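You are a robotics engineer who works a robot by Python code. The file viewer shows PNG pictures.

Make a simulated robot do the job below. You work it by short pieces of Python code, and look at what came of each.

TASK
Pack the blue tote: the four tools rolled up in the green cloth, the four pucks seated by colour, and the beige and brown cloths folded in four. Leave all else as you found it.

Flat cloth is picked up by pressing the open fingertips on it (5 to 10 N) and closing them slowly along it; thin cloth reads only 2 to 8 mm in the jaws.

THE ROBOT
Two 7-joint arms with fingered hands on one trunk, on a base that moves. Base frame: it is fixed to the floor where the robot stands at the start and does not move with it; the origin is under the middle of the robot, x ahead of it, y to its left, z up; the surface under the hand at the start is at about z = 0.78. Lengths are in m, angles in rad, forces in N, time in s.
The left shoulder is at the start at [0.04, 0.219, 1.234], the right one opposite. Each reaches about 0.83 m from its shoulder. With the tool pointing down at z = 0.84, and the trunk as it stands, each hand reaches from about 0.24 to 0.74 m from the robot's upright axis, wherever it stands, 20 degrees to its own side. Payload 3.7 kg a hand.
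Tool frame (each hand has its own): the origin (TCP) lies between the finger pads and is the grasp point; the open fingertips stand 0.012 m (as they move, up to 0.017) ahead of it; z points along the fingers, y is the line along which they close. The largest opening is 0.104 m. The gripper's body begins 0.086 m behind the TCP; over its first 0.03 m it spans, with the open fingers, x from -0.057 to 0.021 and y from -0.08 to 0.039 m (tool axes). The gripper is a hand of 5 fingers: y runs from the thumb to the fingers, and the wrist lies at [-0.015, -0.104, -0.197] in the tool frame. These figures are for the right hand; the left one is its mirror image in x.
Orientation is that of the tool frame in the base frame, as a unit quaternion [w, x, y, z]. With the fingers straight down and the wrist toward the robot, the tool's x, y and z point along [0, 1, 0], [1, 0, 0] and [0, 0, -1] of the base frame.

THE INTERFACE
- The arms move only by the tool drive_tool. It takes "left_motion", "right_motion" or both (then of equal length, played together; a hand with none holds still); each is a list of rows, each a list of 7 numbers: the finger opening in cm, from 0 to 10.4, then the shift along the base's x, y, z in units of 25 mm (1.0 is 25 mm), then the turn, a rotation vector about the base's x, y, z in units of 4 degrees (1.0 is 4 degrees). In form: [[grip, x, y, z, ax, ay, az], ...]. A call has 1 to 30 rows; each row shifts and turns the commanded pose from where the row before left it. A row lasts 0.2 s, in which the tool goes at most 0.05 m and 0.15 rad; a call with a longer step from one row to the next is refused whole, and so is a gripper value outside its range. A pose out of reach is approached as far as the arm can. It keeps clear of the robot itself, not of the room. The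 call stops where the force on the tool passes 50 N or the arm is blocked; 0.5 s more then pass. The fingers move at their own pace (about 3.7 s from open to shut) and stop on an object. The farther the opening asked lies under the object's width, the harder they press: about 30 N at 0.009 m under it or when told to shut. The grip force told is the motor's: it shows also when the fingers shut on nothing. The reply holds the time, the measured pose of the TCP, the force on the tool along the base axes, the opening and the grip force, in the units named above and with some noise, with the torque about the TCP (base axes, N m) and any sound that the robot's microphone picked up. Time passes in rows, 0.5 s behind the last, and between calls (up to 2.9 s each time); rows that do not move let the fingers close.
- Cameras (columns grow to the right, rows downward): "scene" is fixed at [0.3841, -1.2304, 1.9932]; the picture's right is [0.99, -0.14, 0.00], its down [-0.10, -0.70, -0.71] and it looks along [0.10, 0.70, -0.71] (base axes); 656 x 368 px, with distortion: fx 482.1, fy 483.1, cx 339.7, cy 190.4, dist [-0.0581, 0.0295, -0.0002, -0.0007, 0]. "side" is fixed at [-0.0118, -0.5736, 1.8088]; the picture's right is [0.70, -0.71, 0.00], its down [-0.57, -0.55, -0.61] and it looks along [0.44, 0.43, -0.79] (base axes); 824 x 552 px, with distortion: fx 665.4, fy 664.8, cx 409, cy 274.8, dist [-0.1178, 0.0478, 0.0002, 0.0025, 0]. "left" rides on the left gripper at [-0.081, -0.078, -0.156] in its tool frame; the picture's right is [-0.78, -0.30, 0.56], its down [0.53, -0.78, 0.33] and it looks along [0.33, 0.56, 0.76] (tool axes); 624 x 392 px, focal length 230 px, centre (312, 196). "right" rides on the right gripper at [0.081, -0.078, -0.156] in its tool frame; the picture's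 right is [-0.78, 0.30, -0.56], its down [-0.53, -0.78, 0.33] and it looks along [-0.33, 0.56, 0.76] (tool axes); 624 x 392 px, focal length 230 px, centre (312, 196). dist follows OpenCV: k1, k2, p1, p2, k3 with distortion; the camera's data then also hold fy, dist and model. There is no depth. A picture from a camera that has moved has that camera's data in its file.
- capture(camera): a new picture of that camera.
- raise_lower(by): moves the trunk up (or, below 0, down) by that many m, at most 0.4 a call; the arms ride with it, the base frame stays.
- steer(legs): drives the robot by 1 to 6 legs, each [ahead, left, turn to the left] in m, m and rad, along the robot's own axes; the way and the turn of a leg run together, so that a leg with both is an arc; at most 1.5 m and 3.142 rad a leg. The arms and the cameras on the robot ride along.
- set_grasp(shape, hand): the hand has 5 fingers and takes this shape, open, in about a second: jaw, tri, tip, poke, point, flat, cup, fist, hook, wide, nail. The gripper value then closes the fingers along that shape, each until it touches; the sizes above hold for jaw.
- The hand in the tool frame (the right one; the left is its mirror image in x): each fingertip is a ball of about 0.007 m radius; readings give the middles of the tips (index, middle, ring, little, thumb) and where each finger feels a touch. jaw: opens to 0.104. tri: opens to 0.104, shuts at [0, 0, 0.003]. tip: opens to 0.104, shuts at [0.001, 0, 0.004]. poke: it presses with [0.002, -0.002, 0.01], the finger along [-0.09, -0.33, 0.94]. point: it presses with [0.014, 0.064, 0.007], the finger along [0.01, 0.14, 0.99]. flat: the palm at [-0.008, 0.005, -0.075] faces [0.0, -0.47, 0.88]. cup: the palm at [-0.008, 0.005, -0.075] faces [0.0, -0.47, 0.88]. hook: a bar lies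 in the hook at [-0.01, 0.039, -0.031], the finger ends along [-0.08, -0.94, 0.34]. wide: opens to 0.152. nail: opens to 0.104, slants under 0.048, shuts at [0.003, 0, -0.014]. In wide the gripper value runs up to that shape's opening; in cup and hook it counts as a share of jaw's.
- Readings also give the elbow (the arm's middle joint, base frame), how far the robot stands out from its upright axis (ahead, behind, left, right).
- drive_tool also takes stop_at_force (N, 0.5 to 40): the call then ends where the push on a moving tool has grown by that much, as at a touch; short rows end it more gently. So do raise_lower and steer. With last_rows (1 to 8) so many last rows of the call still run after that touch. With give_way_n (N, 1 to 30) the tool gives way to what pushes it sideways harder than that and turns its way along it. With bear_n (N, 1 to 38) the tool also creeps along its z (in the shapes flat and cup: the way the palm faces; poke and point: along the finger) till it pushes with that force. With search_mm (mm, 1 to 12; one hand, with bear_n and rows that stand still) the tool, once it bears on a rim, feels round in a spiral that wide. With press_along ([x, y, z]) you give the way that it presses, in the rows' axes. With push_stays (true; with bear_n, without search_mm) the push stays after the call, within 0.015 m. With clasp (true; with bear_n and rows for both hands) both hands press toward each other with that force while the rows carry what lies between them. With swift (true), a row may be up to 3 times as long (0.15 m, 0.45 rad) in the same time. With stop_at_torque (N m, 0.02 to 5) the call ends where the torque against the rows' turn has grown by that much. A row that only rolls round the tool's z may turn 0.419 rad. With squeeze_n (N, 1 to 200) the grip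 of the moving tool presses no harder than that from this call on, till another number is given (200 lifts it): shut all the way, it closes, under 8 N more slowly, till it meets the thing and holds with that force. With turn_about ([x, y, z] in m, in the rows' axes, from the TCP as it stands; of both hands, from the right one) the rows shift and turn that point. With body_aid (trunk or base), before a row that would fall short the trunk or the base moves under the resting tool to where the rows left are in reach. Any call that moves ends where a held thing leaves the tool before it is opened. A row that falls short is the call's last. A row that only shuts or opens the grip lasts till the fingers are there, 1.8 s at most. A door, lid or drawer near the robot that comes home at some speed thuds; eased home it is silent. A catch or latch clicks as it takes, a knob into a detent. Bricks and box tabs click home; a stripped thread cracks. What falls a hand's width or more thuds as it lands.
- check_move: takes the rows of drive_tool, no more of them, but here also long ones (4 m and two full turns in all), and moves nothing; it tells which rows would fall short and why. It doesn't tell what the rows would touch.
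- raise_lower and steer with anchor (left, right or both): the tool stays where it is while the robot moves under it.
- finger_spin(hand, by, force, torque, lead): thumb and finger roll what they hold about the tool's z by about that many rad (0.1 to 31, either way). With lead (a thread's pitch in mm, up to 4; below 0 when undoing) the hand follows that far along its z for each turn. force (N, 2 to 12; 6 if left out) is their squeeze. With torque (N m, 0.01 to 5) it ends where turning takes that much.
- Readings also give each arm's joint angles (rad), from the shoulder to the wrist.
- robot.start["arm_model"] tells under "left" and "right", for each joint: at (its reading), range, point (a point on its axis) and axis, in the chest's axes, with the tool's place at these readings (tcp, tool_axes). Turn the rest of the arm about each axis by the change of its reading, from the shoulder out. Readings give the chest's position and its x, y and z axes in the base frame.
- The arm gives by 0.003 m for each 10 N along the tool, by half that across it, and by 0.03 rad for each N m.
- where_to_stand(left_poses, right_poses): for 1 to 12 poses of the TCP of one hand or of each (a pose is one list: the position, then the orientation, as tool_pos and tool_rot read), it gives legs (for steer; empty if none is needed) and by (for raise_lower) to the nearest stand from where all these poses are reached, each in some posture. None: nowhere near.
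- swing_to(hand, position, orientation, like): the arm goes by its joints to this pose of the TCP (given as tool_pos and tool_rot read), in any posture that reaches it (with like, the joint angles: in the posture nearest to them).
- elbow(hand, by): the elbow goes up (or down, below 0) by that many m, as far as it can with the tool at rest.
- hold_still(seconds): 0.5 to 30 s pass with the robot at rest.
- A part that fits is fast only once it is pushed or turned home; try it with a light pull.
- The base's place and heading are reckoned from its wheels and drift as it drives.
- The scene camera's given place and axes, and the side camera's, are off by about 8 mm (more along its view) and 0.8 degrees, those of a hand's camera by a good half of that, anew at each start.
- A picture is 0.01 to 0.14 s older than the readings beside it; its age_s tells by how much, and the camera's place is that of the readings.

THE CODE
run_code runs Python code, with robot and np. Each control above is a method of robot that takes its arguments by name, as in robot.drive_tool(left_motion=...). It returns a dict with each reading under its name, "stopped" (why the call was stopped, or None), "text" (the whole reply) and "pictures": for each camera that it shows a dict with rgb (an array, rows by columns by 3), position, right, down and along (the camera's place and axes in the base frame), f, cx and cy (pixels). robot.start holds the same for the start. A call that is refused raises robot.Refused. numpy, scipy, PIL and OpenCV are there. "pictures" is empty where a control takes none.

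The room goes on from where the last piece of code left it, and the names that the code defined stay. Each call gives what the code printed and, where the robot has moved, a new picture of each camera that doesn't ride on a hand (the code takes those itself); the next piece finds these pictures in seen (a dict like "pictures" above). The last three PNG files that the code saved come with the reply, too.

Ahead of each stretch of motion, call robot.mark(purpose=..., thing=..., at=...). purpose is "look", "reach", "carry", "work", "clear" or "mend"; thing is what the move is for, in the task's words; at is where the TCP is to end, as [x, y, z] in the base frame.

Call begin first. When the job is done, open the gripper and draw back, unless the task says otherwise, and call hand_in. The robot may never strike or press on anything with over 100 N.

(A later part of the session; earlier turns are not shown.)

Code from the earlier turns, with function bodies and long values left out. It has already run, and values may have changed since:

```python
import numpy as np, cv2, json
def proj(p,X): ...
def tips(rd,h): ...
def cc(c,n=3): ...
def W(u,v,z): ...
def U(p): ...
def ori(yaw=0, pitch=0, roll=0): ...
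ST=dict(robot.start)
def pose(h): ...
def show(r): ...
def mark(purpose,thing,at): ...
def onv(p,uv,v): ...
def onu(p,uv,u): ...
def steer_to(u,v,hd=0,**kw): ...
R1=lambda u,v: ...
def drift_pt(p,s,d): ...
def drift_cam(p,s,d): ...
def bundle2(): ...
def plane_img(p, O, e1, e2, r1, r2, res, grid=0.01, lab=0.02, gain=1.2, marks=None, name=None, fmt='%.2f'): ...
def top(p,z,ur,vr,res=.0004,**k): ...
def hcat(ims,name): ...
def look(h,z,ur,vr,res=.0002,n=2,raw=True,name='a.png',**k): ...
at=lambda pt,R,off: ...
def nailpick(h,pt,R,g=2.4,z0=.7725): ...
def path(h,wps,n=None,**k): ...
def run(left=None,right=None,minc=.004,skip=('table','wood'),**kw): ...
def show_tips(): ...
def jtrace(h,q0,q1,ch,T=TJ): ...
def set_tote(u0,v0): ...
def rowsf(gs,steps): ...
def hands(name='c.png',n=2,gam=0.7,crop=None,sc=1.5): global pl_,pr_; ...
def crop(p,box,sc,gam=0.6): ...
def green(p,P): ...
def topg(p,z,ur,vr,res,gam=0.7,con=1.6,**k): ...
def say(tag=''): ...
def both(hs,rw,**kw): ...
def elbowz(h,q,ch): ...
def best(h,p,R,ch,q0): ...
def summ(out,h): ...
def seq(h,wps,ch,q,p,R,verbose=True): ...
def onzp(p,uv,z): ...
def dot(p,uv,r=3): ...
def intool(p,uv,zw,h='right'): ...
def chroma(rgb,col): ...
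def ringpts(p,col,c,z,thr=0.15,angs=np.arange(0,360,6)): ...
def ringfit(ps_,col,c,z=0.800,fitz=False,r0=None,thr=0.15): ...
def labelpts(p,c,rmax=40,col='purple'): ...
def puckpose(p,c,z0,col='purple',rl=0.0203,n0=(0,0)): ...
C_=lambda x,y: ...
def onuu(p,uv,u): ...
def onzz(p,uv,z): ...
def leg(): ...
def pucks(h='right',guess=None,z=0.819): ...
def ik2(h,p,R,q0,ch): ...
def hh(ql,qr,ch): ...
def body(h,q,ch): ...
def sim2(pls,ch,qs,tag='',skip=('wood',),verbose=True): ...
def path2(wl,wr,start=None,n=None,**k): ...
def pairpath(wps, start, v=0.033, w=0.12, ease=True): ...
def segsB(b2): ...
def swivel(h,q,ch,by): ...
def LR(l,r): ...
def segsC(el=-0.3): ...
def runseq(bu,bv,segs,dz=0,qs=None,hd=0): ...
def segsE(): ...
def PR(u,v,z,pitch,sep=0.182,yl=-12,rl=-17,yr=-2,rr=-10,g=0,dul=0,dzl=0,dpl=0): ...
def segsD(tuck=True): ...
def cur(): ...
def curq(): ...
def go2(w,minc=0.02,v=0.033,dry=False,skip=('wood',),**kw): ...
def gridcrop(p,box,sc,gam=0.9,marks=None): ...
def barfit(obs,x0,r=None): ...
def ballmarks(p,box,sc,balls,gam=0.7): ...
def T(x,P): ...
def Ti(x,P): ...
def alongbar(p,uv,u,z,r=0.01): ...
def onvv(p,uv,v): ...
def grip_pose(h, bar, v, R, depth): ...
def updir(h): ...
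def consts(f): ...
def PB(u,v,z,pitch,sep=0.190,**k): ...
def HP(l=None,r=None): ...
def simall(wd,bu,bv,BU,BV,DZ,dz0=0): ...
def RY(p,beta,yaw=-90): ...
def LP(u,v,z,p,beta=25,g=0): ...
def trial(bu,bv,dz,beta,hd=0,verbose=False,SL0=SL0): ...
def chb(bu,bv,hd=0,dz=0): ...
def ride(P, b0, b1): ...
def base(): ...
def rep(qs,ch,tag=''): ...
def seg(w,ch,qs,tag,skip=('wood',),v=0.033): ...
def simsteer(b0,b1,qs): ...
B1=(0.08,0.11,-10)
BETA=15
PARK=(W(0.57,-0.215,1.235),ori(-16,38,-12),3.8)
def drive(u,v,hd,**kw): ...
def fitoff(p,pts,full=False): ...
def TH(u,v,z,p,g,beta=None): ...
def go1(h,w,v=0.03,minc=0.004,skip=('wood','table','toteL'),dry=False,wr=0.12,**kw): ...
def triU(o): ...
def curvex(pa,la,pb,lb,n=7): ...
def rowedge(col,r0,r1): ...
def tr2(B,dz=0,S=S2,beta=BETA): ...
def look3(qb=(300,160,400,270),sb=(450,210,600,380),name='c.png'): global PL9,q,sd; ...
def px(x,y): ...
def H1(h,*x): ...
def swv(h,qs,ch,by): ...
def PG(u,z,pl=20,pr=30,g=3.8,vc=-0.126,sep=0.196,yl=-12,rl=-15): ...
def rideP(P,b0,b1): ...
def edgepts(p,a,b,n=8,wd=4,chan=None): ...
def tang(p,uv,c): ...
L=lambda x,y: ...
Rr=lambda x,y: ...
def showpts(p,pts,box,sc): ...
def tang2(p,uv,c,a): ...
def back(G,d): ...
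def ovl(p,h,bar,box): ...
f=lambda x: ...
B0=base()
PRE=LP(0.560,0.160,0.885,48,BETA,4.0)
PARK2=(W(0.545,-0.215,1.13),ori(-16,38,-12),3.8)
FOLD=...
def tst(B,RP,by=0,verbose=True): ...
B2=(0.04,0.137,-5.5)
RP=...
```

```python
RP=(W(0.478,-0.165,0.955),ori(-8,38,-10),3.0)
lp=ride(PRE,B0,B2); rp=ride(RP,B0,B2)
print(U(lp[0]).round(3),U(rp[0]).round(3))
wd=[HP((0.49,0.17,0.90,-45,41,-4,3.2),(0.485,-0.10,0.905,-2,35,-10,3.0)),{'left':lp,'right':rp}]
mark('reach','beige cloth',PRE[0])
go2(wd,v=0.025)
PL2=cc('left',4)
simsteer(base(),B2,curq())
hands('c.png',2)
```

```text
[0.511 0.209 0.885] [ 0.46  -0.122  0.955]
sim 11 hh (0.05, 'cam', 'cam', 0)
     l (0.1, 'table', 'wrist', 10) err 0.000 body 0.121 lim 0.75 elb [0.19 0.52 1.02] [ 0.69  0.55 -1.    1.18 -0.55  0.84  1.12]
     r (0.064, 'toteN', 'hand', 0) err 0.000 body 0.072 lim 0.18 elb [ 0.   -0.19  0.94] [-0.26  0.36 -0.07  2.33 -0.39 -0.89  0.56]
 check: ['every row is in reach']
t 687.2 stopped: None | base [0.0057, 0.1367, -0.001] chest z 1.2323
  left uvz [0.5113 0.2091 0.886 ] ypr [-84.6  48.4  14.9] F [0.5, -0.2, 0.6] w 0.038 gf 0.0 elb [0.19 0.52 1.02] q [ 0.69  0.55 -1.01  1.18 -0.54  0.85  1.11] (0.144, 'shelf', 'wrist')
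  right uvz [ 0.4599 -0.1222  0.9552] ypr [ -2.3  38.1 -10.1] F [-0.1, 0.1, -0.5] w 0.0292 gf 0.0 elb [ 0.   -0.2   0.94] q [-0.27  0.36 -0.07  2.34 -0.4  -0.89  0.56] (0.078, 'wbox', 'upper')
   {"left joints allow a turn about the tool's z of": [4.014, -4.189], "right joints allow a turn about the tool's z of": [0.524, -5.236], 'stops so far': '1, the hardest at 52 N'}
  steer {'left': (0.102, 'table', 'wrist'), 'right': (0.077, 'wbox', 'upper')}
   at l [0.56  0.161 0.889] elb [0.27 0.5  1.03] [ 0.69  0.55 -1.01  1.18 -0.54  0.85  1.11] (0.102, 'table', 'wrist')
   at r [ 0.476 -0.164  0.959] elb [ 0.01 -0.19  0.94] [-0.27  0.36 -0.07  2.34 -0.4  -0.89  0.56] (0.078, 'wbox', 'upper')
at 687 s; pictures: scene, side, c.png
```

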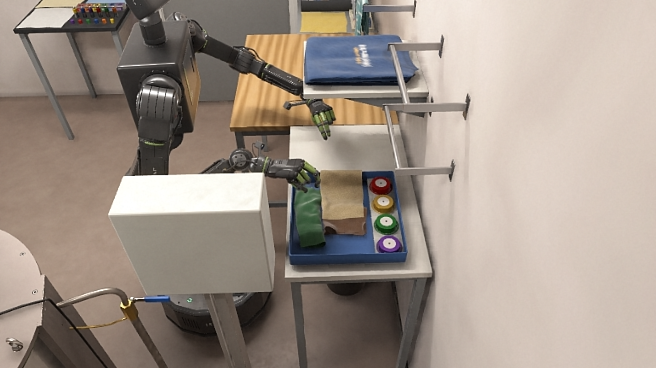

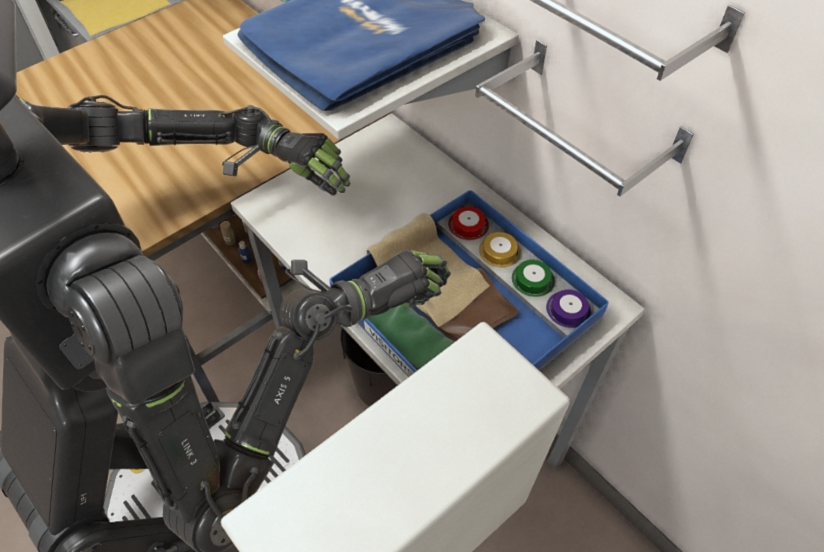

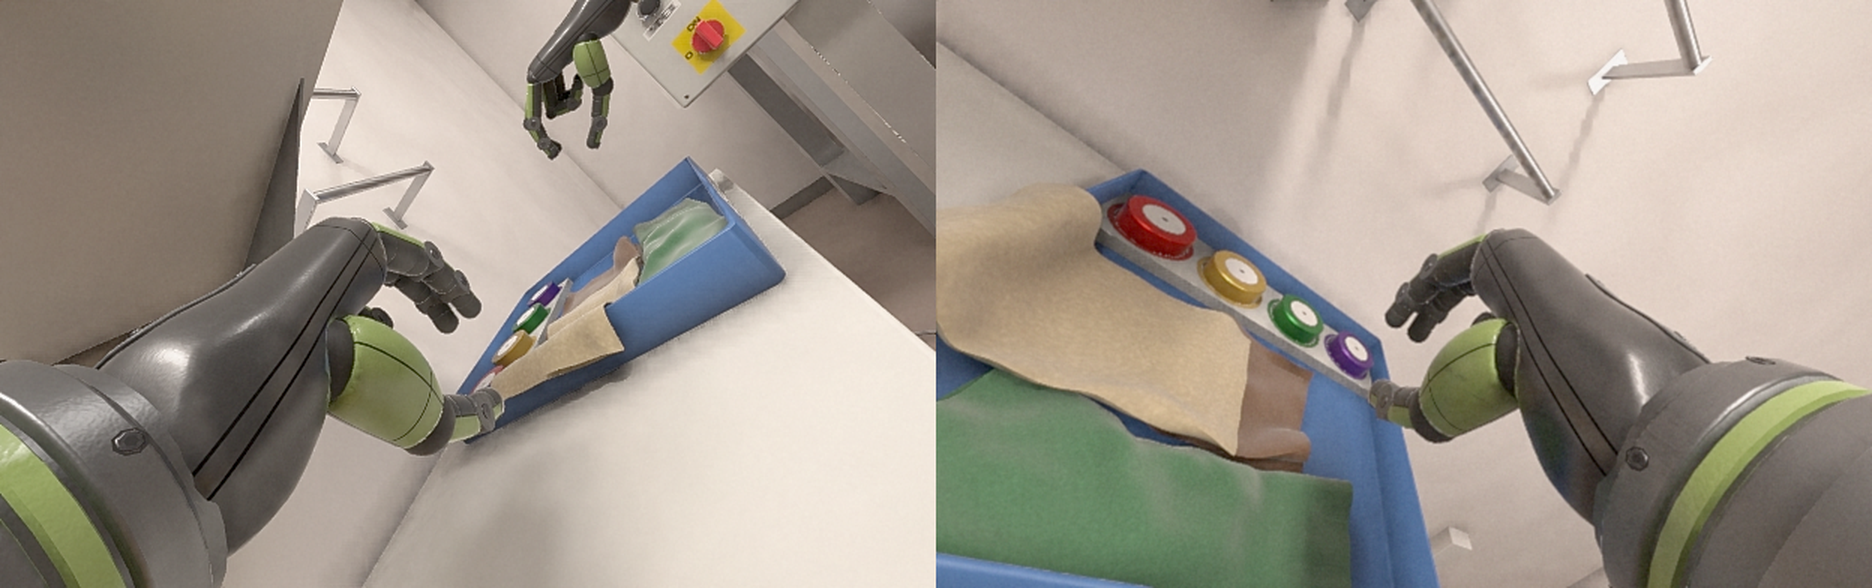

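```python
PL2=cc('left',5)
mark('reach','beige cloth',PRE[0])
drive(*B2)
print(base())
PL3=cc('left',5)
hcat([gridcrop(PL3,(310,160,490,320),6),gridcrop(PL2,(315,180,435,290),7)],'c.png')
hcat([crop(PL3,(0,0,624,392),1.5),gridcrop(PL3,(430,80,624,220),5)],'d.png')
```

```text
leg [ 0.045 -0.001 -0.095]
t 688.7 stopped: None | base [0.0473, 0.1334, -0.101] chest z 1.2324
  left uvz [0.5619 0.1569 0.8857] ypr [-90.1  48.4  14.7] F [0.5, 0.0, 0.4] w 0.038 gf 0.1 elb [0.28 0.5  1.02] q [ 0.69  0.55 -1.01  1.19 -0.54  0.84  1.12] (0.126, 'brk2', 'wrist')
  right uvz [ 0.478  -0.167   0.9545] ypr [ -8.   38.1 -10.1] F [0.1, -0.3, -0.7] w 0.0292 gf 0.0 elb [ 0.01 -0.19  0.94] q [-0.27  0.36 -0.07  2.34 -0.4  -0.89  0.56] (0.079, 'wbox', 'upper')
   {'stops so far': '1, the hardest at 52 N'}
(0.03716469465710587, 0.13657099059113575, -5.786873730821315)
at 689 s; pictures: scene, side, c.png, d.png
```

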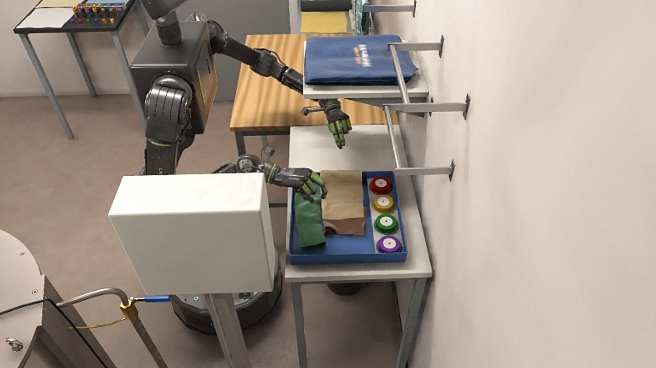

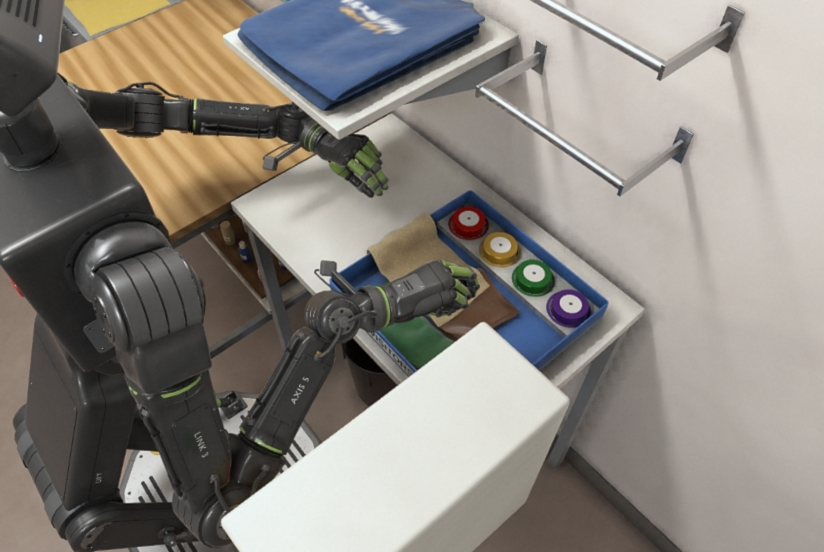

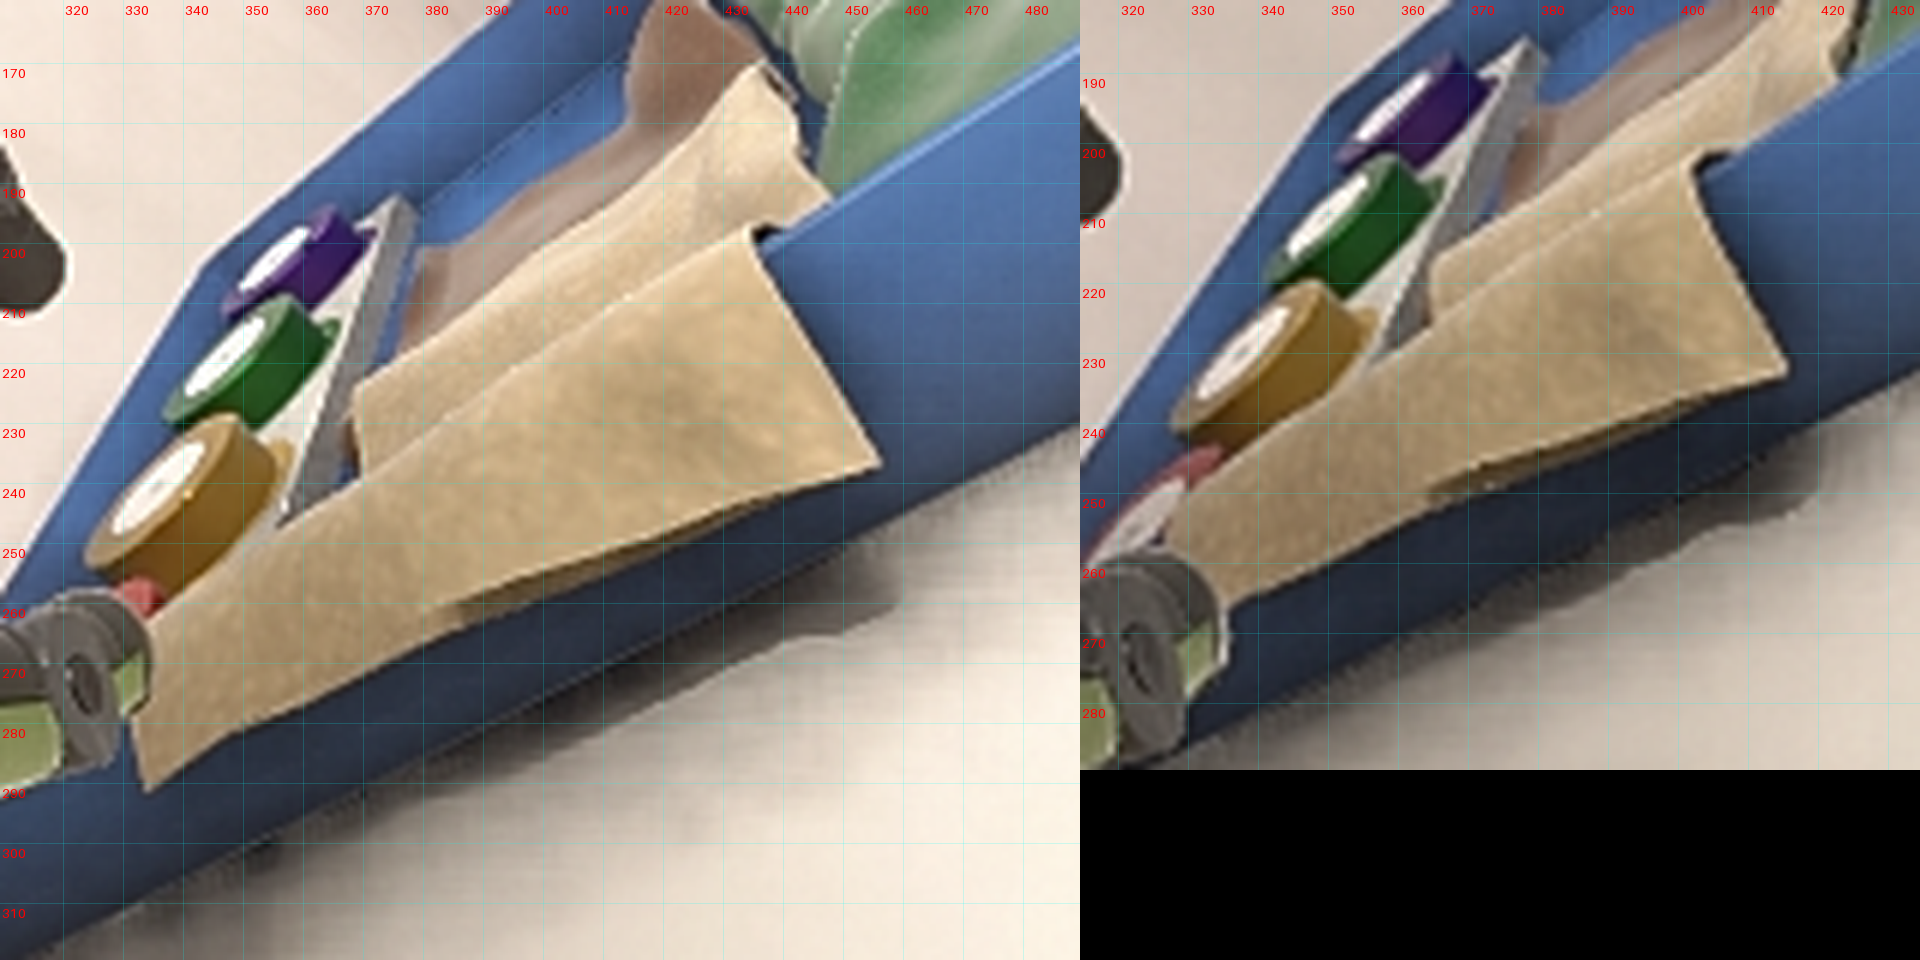

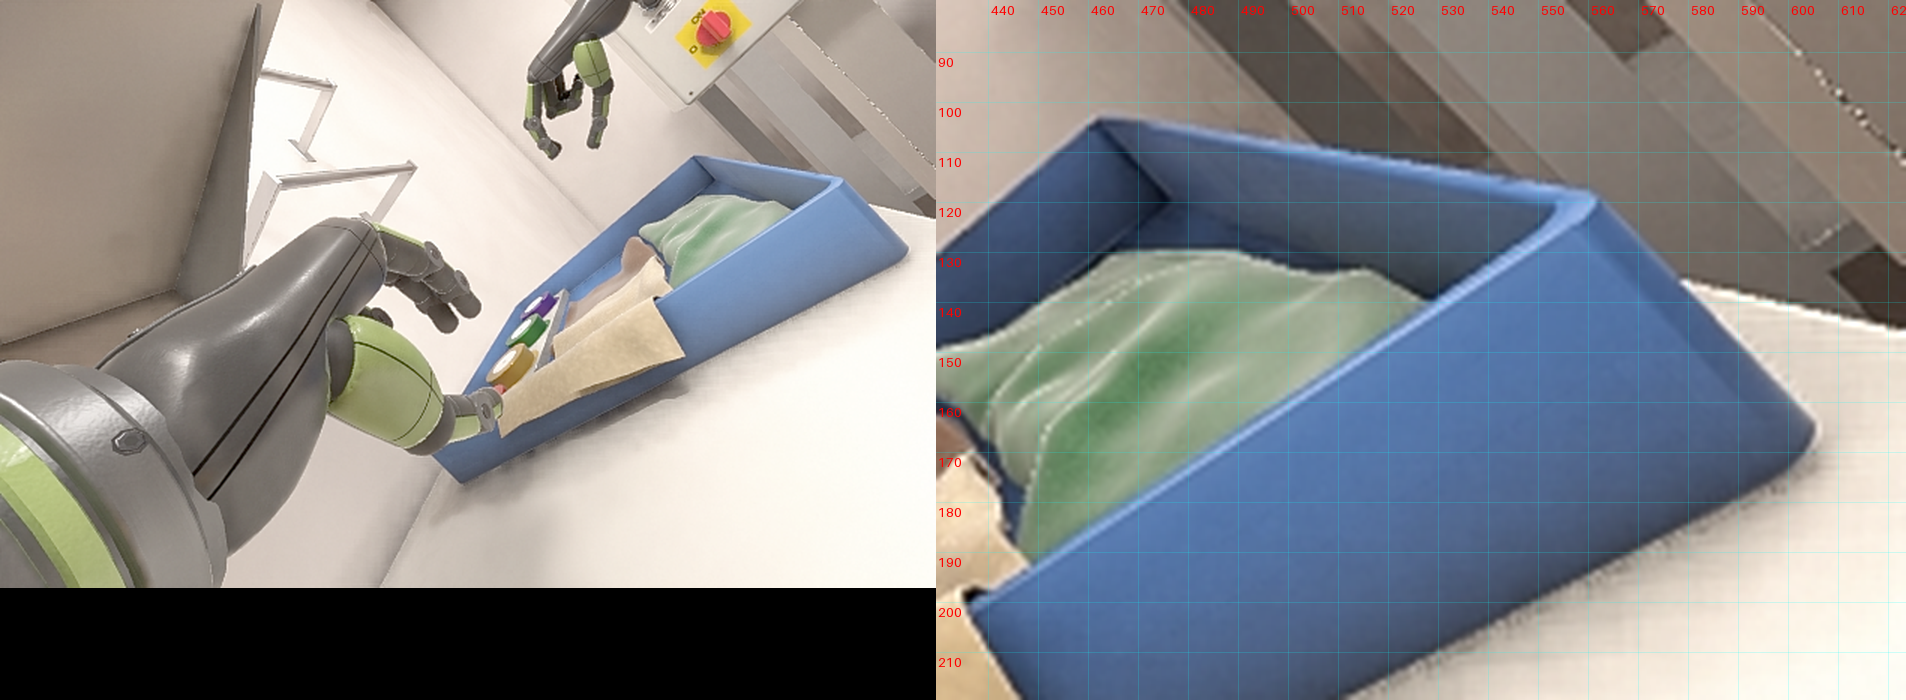

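```python
print('near corner',triU([(PL3,(456.3,236.7)),(PL2,(415.6,232.5))]))
print('step',triU([(PL3,(386,263.5)),(PL2,(365,252.5))]))
print('apex near',triU([(PL3,(434.5,197.5)),(PL2,(402,203.5))]))
print('rim corner',triU([(PL3,(561,119)),(PL2,(490.5,146))]))
for uv in [(450,192),(500,158.5),(545,128)]: print('rim',onzp(PL3,uv,0.824).round(4))
for uv in [(320,317),(400,276),(490,228),(560,196)]: print('bottom',onzp(PL3,uv,0.775).round(4))
for uv in [(456.3,236.7),(420,248),(386,260),(386,263.5),(360,277),(334,291.5)]:
    print(uv,[onvv(PL3,uv,v).round(4) for v in (0.09,0.10,0.11)])
PL3b=cc('left',10)
hcat([crop(PL3b,(325,215,465,300),13,gam=0.5)],'c.png')
```

```text
near corner (array([0.4948, 0.1031, 0.7939]), [0.0008, 0.0008])
step (array([0.5588, 0.1119, 0.8086]), [0.0017, 0.0017])
apex near (array([0.4875, 0.0885, 0.8269]), [0.0017, 0.0017])
rim corner (array([0.3893, 0.0777, 0.82  ]), [0.0001, 0.0001])
rim [0.4751 0.086  0.824 ]
rim [0.4321 0.0856 0.824 ]
rim [0.4003 0.0847 0.824 ]
bottom [0.714  0.0826 0.775 ]
bottom [0.5722 0.0845 0.775 ]
bottom [0.4729 0.0834 0.775 ]
bottom [0.4219 0.0889 0.775 ]
(456.3, 236.7) [array([0.4975, 0.09  , 0.787 ]), array([0.4952, 0.1   , 0.7929]), array([0.4928, 0.11  , 0.7988])]
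(420, 248) [array([0.5303, 0.09  , 0.7949]), array([0.5264, 0.1   , 0.8004]), array([0.5225, 0.11  , 0.8059])]
(386, 260) [array([0.5672, 0.09  , 0.8021]), array([0.5616, 0.1   , 0.8073]), array([0.556 , 0.11  , 0.8125])]
(386, 263.5) [array([0.5703, 0.09  , 0.7987]), array([0.5645, 0.1   , 0.8041]), array([0.5588, 0.11  , 0.8094])]
(360, 277) [array([0.6077, 0.09  , 0.8004]), array([0.6002, 0.1   , 0.8057]), array([0.5927, 0.11  , 0.811 ])]
(334, 291.5) [array([0.6526, 0.09  , 0.8012]), array([0.643 , 0.1   , 0.8065]), array([0.6334, 0.11  , 0.8117])]
at 689 s; pictures: c.png
```

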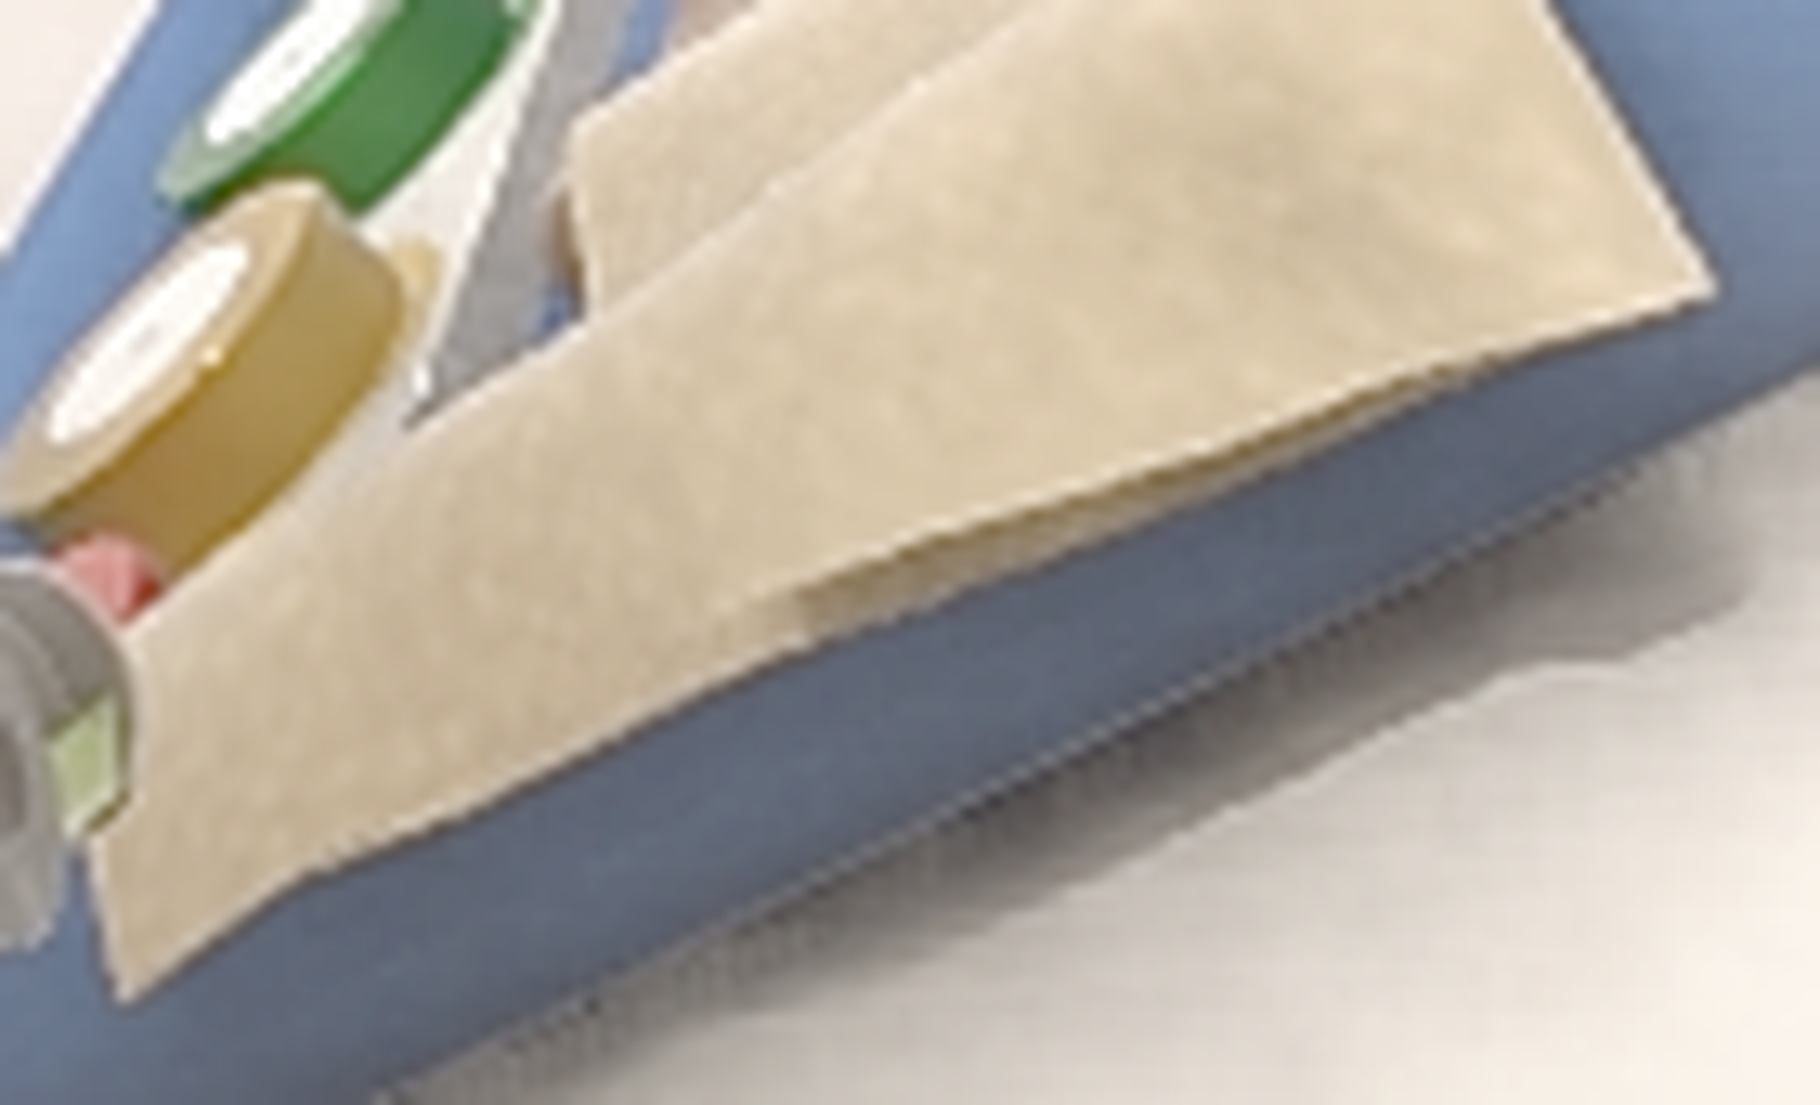

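```python
w=[TH(0.561,0.140,0.818,51,5.2),TH(0.561,0.122,0.795,52,5.2)]
mark('reach','beige cloth',w[-1][0])
go1('left',w,v=0.011,stop_at_force=6)
print('thumb',U(tips(ST,'left')[4]).round(4),'idx',U(tips(ST,'left')[0]).round(4),[l for l in ST['text'].split('\n') if 'touch' in l])
PL4=cc('left',6)
hcat([gridcrop(PL4,(260,130,480,340),4.5),crop(PL4,(0,0,624,392),1.5)],'c.png')
```

```text
sim 10 hh (0.248, 'knuckle', 'cam', 6)
     l (0.129, 'brk2', 'wrist', 0) err 0.000 body 0.117 lim 0.69 elb [0.28 0.42 0.99] [ 0.65  0.29 -0.97  0.82 -0.51  0.97  0.89]
     r (0.078, 'wbox', 'upper', 0) err 0.000 body 0.086 lim 0.19 elb [ 0.01 -0.19  0.94] [-0.27  0.37 -0.06  2.33 -0.39 -0.88  0.57]
t 692.5 stopped: None | base [0.0471, 0.1335, -0.101] chest z 1.2324
  left uvz [0.5594 0.1024 0.8234] ypr [-90.1  52.1  15.2] F [-0.1, 0.0, 0.5] w 0.0496 gf 0.0 elb [0.28 0.43 0.99] q [ 0.64  0.3  -0.97  0.84 -0.51  0.96  0.9 ] (0.069, 'toteL', 'knuckle')
  right uvz [ 0.4772 -0.1676  0.955 ] ypr [ -8.1  38.  -10.1] F [0.0, 0.1, -0.1] w 0.0292 gf 0.1 elb [ 0.01 -0.19  0.94] q [-0.27  0.36 -0.07  2.34 -0.4  -0.89  0.56] (0.078, 'wbox', 'upper')
   {"left joints allow a turn about the tool's z of": [3.84, -3.142], 'stops so far': '1, the hardest at 52 N'}
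thumb [0.5599 0.1208 0.7957] idx [0.5513 0.0771 0.846 ] []
at 692 s; pictures: scene, side, c.png
```

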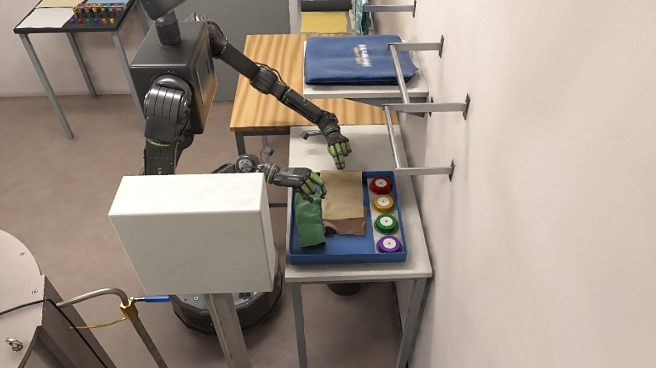

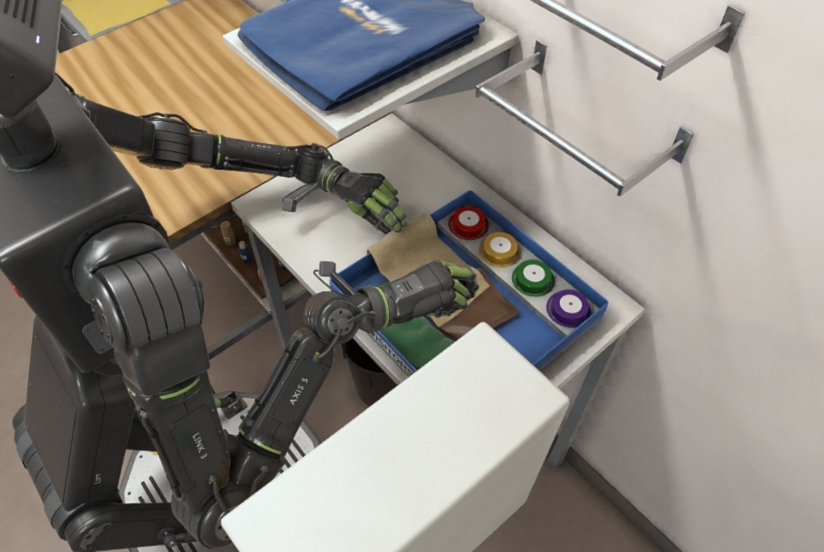

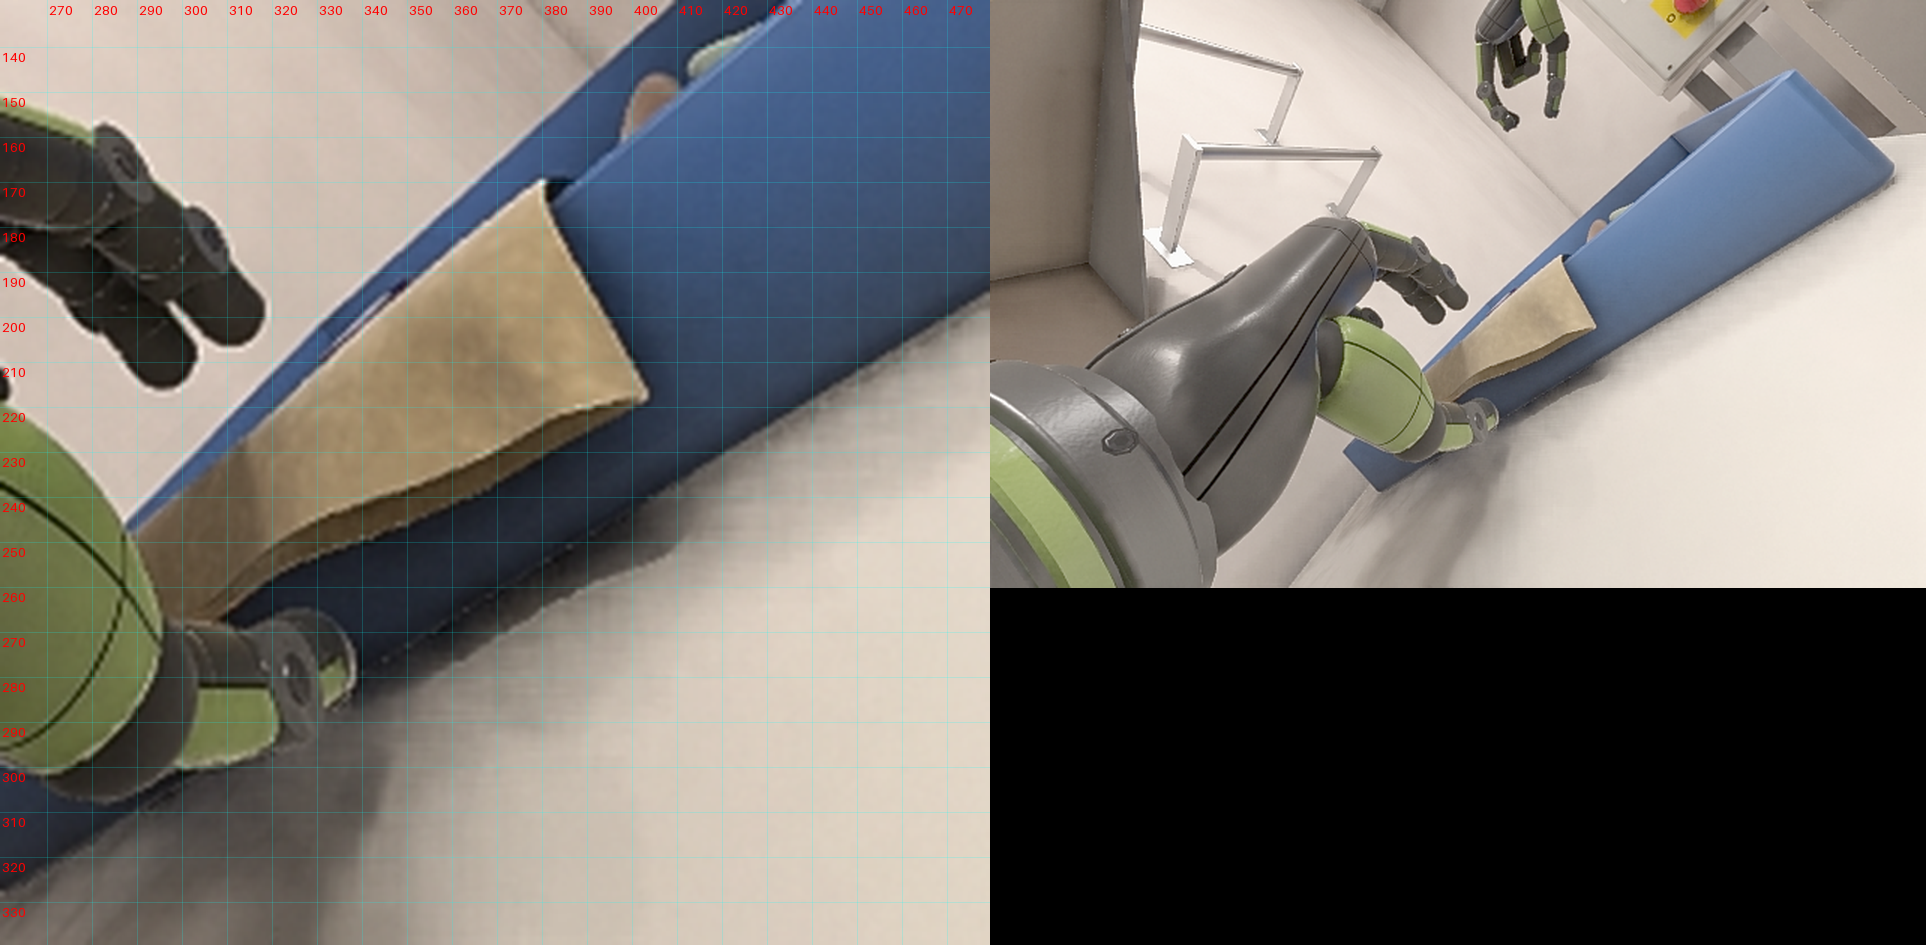

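```python
print('near corner',triU([(PL3,(456.3,236.7)),(PL4,(403.5,217.8))]))
print('apex',triU([(PL3,(434.5,197.5)),(PL4,(380,169.5))]))
print('rim corner',triU([(PL3,(561,119)),(PL4,(536,47))]))
print('top layer');curvex(PL4,[(395,218),(365,232),(335,243),(320,251),(305,266)],PL3,[(456.3,236.7),(435,243.5),(410,252.5),(386,261),(360,277),(349,282.5)],6)
print('low layer');curvex(PL4,[(385,226),(360,240),(335,251),(320,258),(308,268)],PL3,[(450,238.5),(435,245.5),(410,256),(386,265),(365,275),(349,282.5)],6)
for uv in [(345,278),(420,233),(478,196)]: print('bottom',onzp(PL4,uv,0.775).round(4))
for uv in [(390,170),(425,139)]: print('rim',onvv(PL4,uv,0.084).round(4))
```

```text
near corner (array([0.4945, 0.1024, 0.7944]), [0.0001, 0.0001])
apex (array([0.4883, 0.0836, 0.8267]), [0.0002, 0.0002])
rim corner (array([0.3899, 0.0798, 0.821 ]), [0.0001, 0.0001])
top layer
   0.0 [0.4956 0.1108 0.8   ] 0.04 0.01
   0.2 [0.5147 0.1077 0.8022] 0.24 0.0
   0.4 [0.5317 0.1112 0.8076] 0.4 0.03
   0.6 [0.5469 0.1124 0.8113] 0.53 0.04
   0.8 [0.562  0.1104 0.8117] 0.63 0.03
   1.0 [0.5851 0.1052 0.8087] 0.74 0.04
low layer
   0.0 [0.507  0.1046 0.7976] 0.12 0.02
   0.2 [0.5243 0.1041 0.799 ] 0.29 0.03
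   0.4 [0.541  0.1061 0.8025] 0.43 0.03
   0.6 [0.5566 0.1063 0.8052] 0.56 0.05
   0.8 [0.5692 0.1065 0.8067] 0.66 0.0
   1.0 [0.5888 0.1004 0.8046] 0.77 0.0
bottom [0.5761 0.0885 0.775 ]
bottom [0.4977 0.0902 0.775 ]
bottom [0.4556 0.0882 0.775 ]
rim [0.4836 0.084  0.8218]
rim [0.4545 0.084  0.8224]
at 692 s; pictures: none, as the robot has not moved
```

```python
mark('reach','beige cloth',W(0.561,0.09,0.84))
w=[TH(0.561,0.109,0.792,52,5.2),TH(0.561,0.096,0.792,52,5.2),TH(0.561,0.0935,0.795,52,5.2),TH(0.561,0.094,0.801,52,5.2),TH(0.561,0.098,0.810,52,5.2),TH(0.561,0.1015,0.818,52,5.2)]
go1('left',w,v=0.004,stop_at_force=3)
print('thumb',U(tips(ST,'left')[4]).round(4),'idx',U(tips(ST,'left')[0]).round(4),[l for l in ST['text'].split('\n') if 'touch' in l])
PL6=cc('left',5)
hcat([gridcrop(PL6,(260,160,430,340),6)],'c.png')
```

```text
sim 18 hh (0.227, 'knuckle', 'cam', 14)
     l (0.13, 'toteN', 'knuckle', 7) err 0.000 body 0.105 lim 0.62 elb [0.28 0.43 1.  ] [ 0.66  0.3  -0.99  0.93 -0.52  0.88  0.96]
     r (0.077, 'wbox', 'upper', 0) err 0.000 body 0.086 lim 0.19 elb [ 0.01 -0.19  0.94] [-0.26  0.37 -0.07  2.33 -0.39 -0.89  0.56]
t 696.2 stopped: None | base [0.0471, 0.1335, -0.101] chest z 1.2324
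  left uvz [0.5609 0.0821 0.8448] ypr [-90.1  52.   15.3] F [-0.1, -0.4, -0.2] w 0.0496 gf 0.0 elb [0.28 0.43 0.99] q [ 0.65  0.3  -0.99  0.94 -0.52  0.87  0.95] (0.068, 'toteL', 'knuckle')
  right uvz [ 0.4772 -0.1676  0.955 ] ypr [ -8.1  38.1 -10.1] F [0.0, 0.0, -0.4] w 0.0292 gf 0.0 elb [ 0.01 -0.19  0.94] q [-0.27  0.36 -0.07  2.34 -0.4  -0.89  0.56] (0.078, 'wbox', 'upper')
   {"left joints allow a turn about the tool's z of": [4.014, -2.967], 'stops so far': '1, the hardest at 52 N'}
thumb [0.5615 0.1004 0.8171] idx [0.5528 0.0567 0.8674] []
at 696 s; pictures: scene, side, c.png
```

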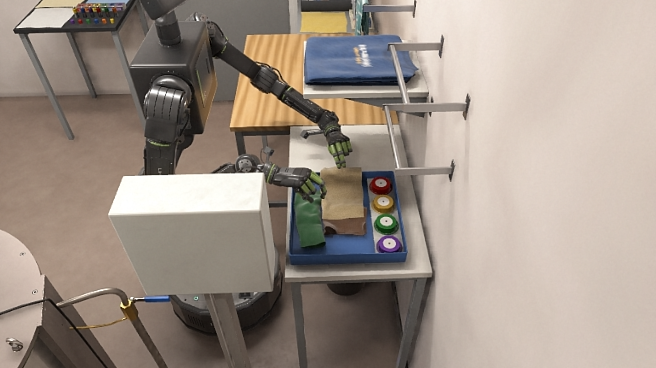

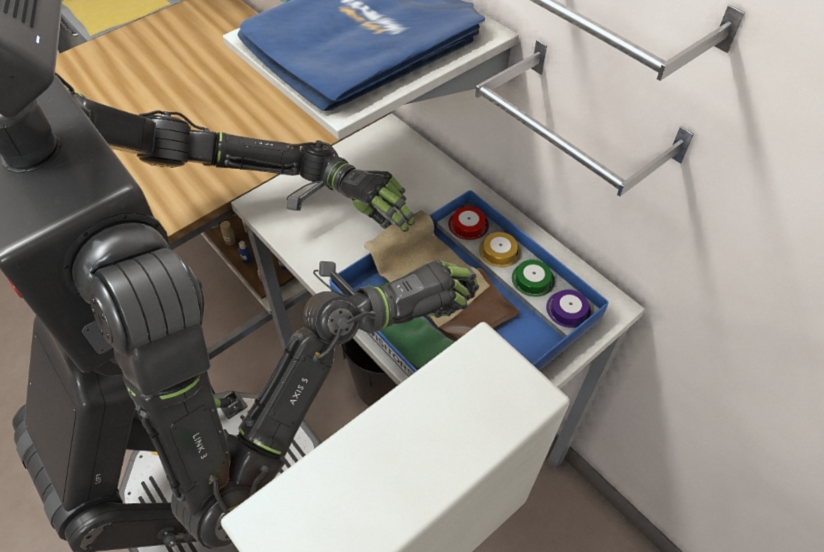

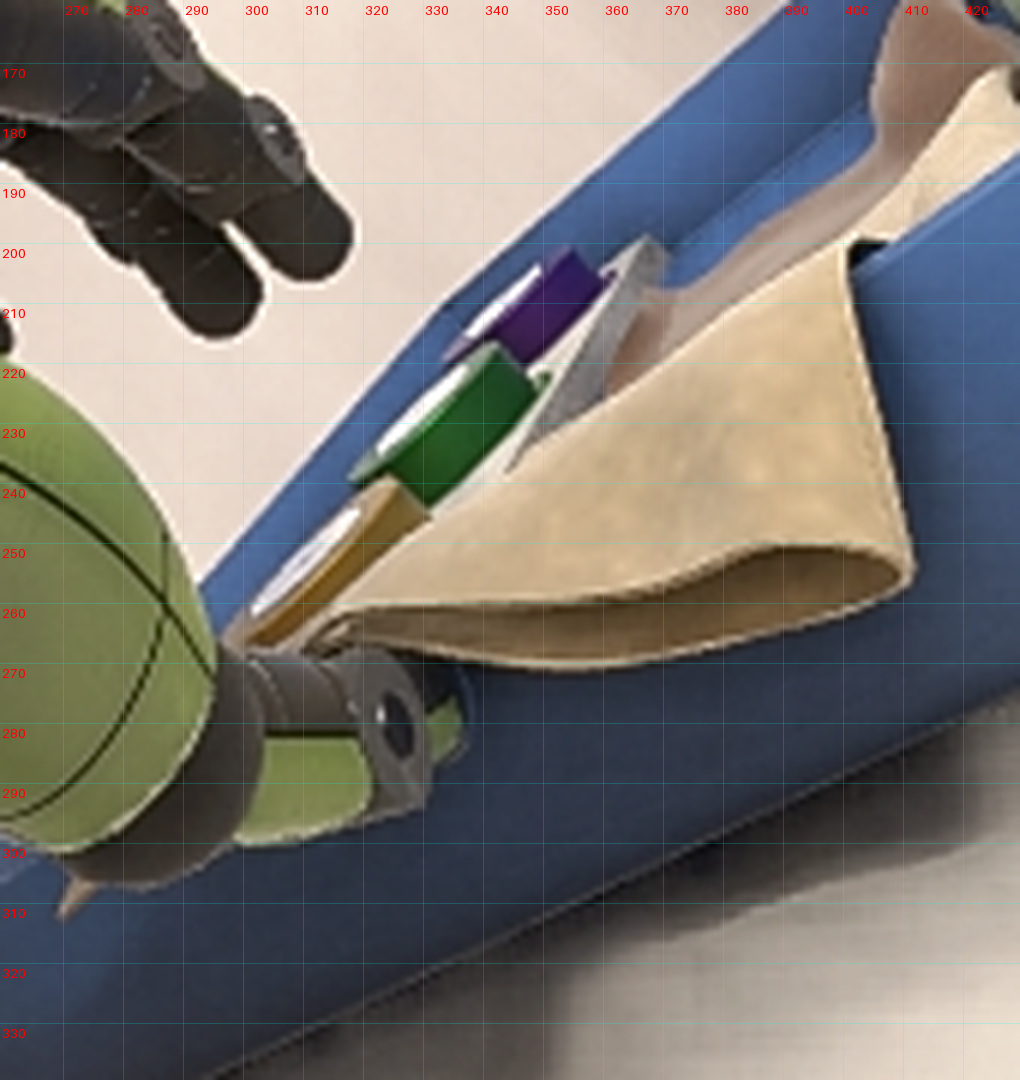

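```python
tv=np.array([0.098,0.0955,0.0935,0.0925,0.0925,0.0925,0.0925,0.093,0.093,0.0935])+0.0022
tz=[0.819,0.821,0.8225,0.824,0.826,0.8275,0.829,0.830,0.830,0.830]
tg=[4.8,4.4,4.0,3.55,3.1,2.65,2.2,1.75,1.35,1.35]
pl=[TH(0.561,a,b,52,g) for a,b,g in zip(tv,tz,tg)]
run(left=pl,skip=('wood','table','toteL'))
print('thumb',U(tips(ST,'left')[4]).round(4),'idx',U(tips(ST,'left')[0]).round(4),[l for l in ST['text'].split('\n') if 'touch' in l])
PL7=cc('left',5); q=cc('scene',6); PR7=cc('right',3)
P,R=pose('left'); th=np.array(ST['left_fingertips'][4])
for s_ in (0,0.005,0.01,0.015,0.02,0.025):
    X=P+R@(th+np.array([0,0.009-0.4*s_,-s_]))
    print(s_,np.ravel(proj(PL7,X)).round(1),U(X).round(4))
hcat([gridcrop(PL7,(280,195,410,300),8),crop(q,(305,145,375,195),11)],'c.png')
hcat([crop(PR7,(0,30,330,360),3,gam=0.7)],'d.png')
```

```text
t 699.0 stopped: None | base [0.0471, 0.1335, -0.101] chest z 1.2324
  left uvz [0.5602 0.0882 0.8422] ypr [-89.9  51.9  14.3] F [0.2, -0.3, 0.0] w 0.0144 gf 0.0 elb [0.28 0.43 1.  ] q [ 0.66  0.31 -0.99  0.93 -0.52  0.89  0.96] (0.071, 'toteL', 'knuckle')
  right uvz [ 0.4772 -0.1676  0.955 ] ypr [ -8.1  38.1 -10.1] F [0.1, 0.2, -0.3] w 0.0292 gf 0.1 elb [ 0.01 -0.19  0.94] q [-0.27  0.36 -0.07  2.34 -0.4  -0.89  0.56] (0.078, 'wbox', 'upper')
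   {"left joints allow a turn about the tool's z of": [4.014, -3.316], 'stops so far': '1, the hardest at 52 N'}
thumb [0.5592 0.091  0.8374] idx [0.5528 0.0792 0.8468] []
0 [312.4 232.2] [0.5592 0.0855 0.8445]
0.005 [309.7 233.1] [0.558  0.0905 0.8459]
0.01 [306.8 234. ] [0.5567 0.0956 0.8473]
0.015 [303.8 235. ] [0.5555 0.1006 0.8487]
0.02 [300.6 236. ] [0.5542 0.1057 0.8502]
0.025 [297.2 237.1] [0.553  0.1107 0.8516]
at 699 s; pictures: scene, side, c.png, d.png
```

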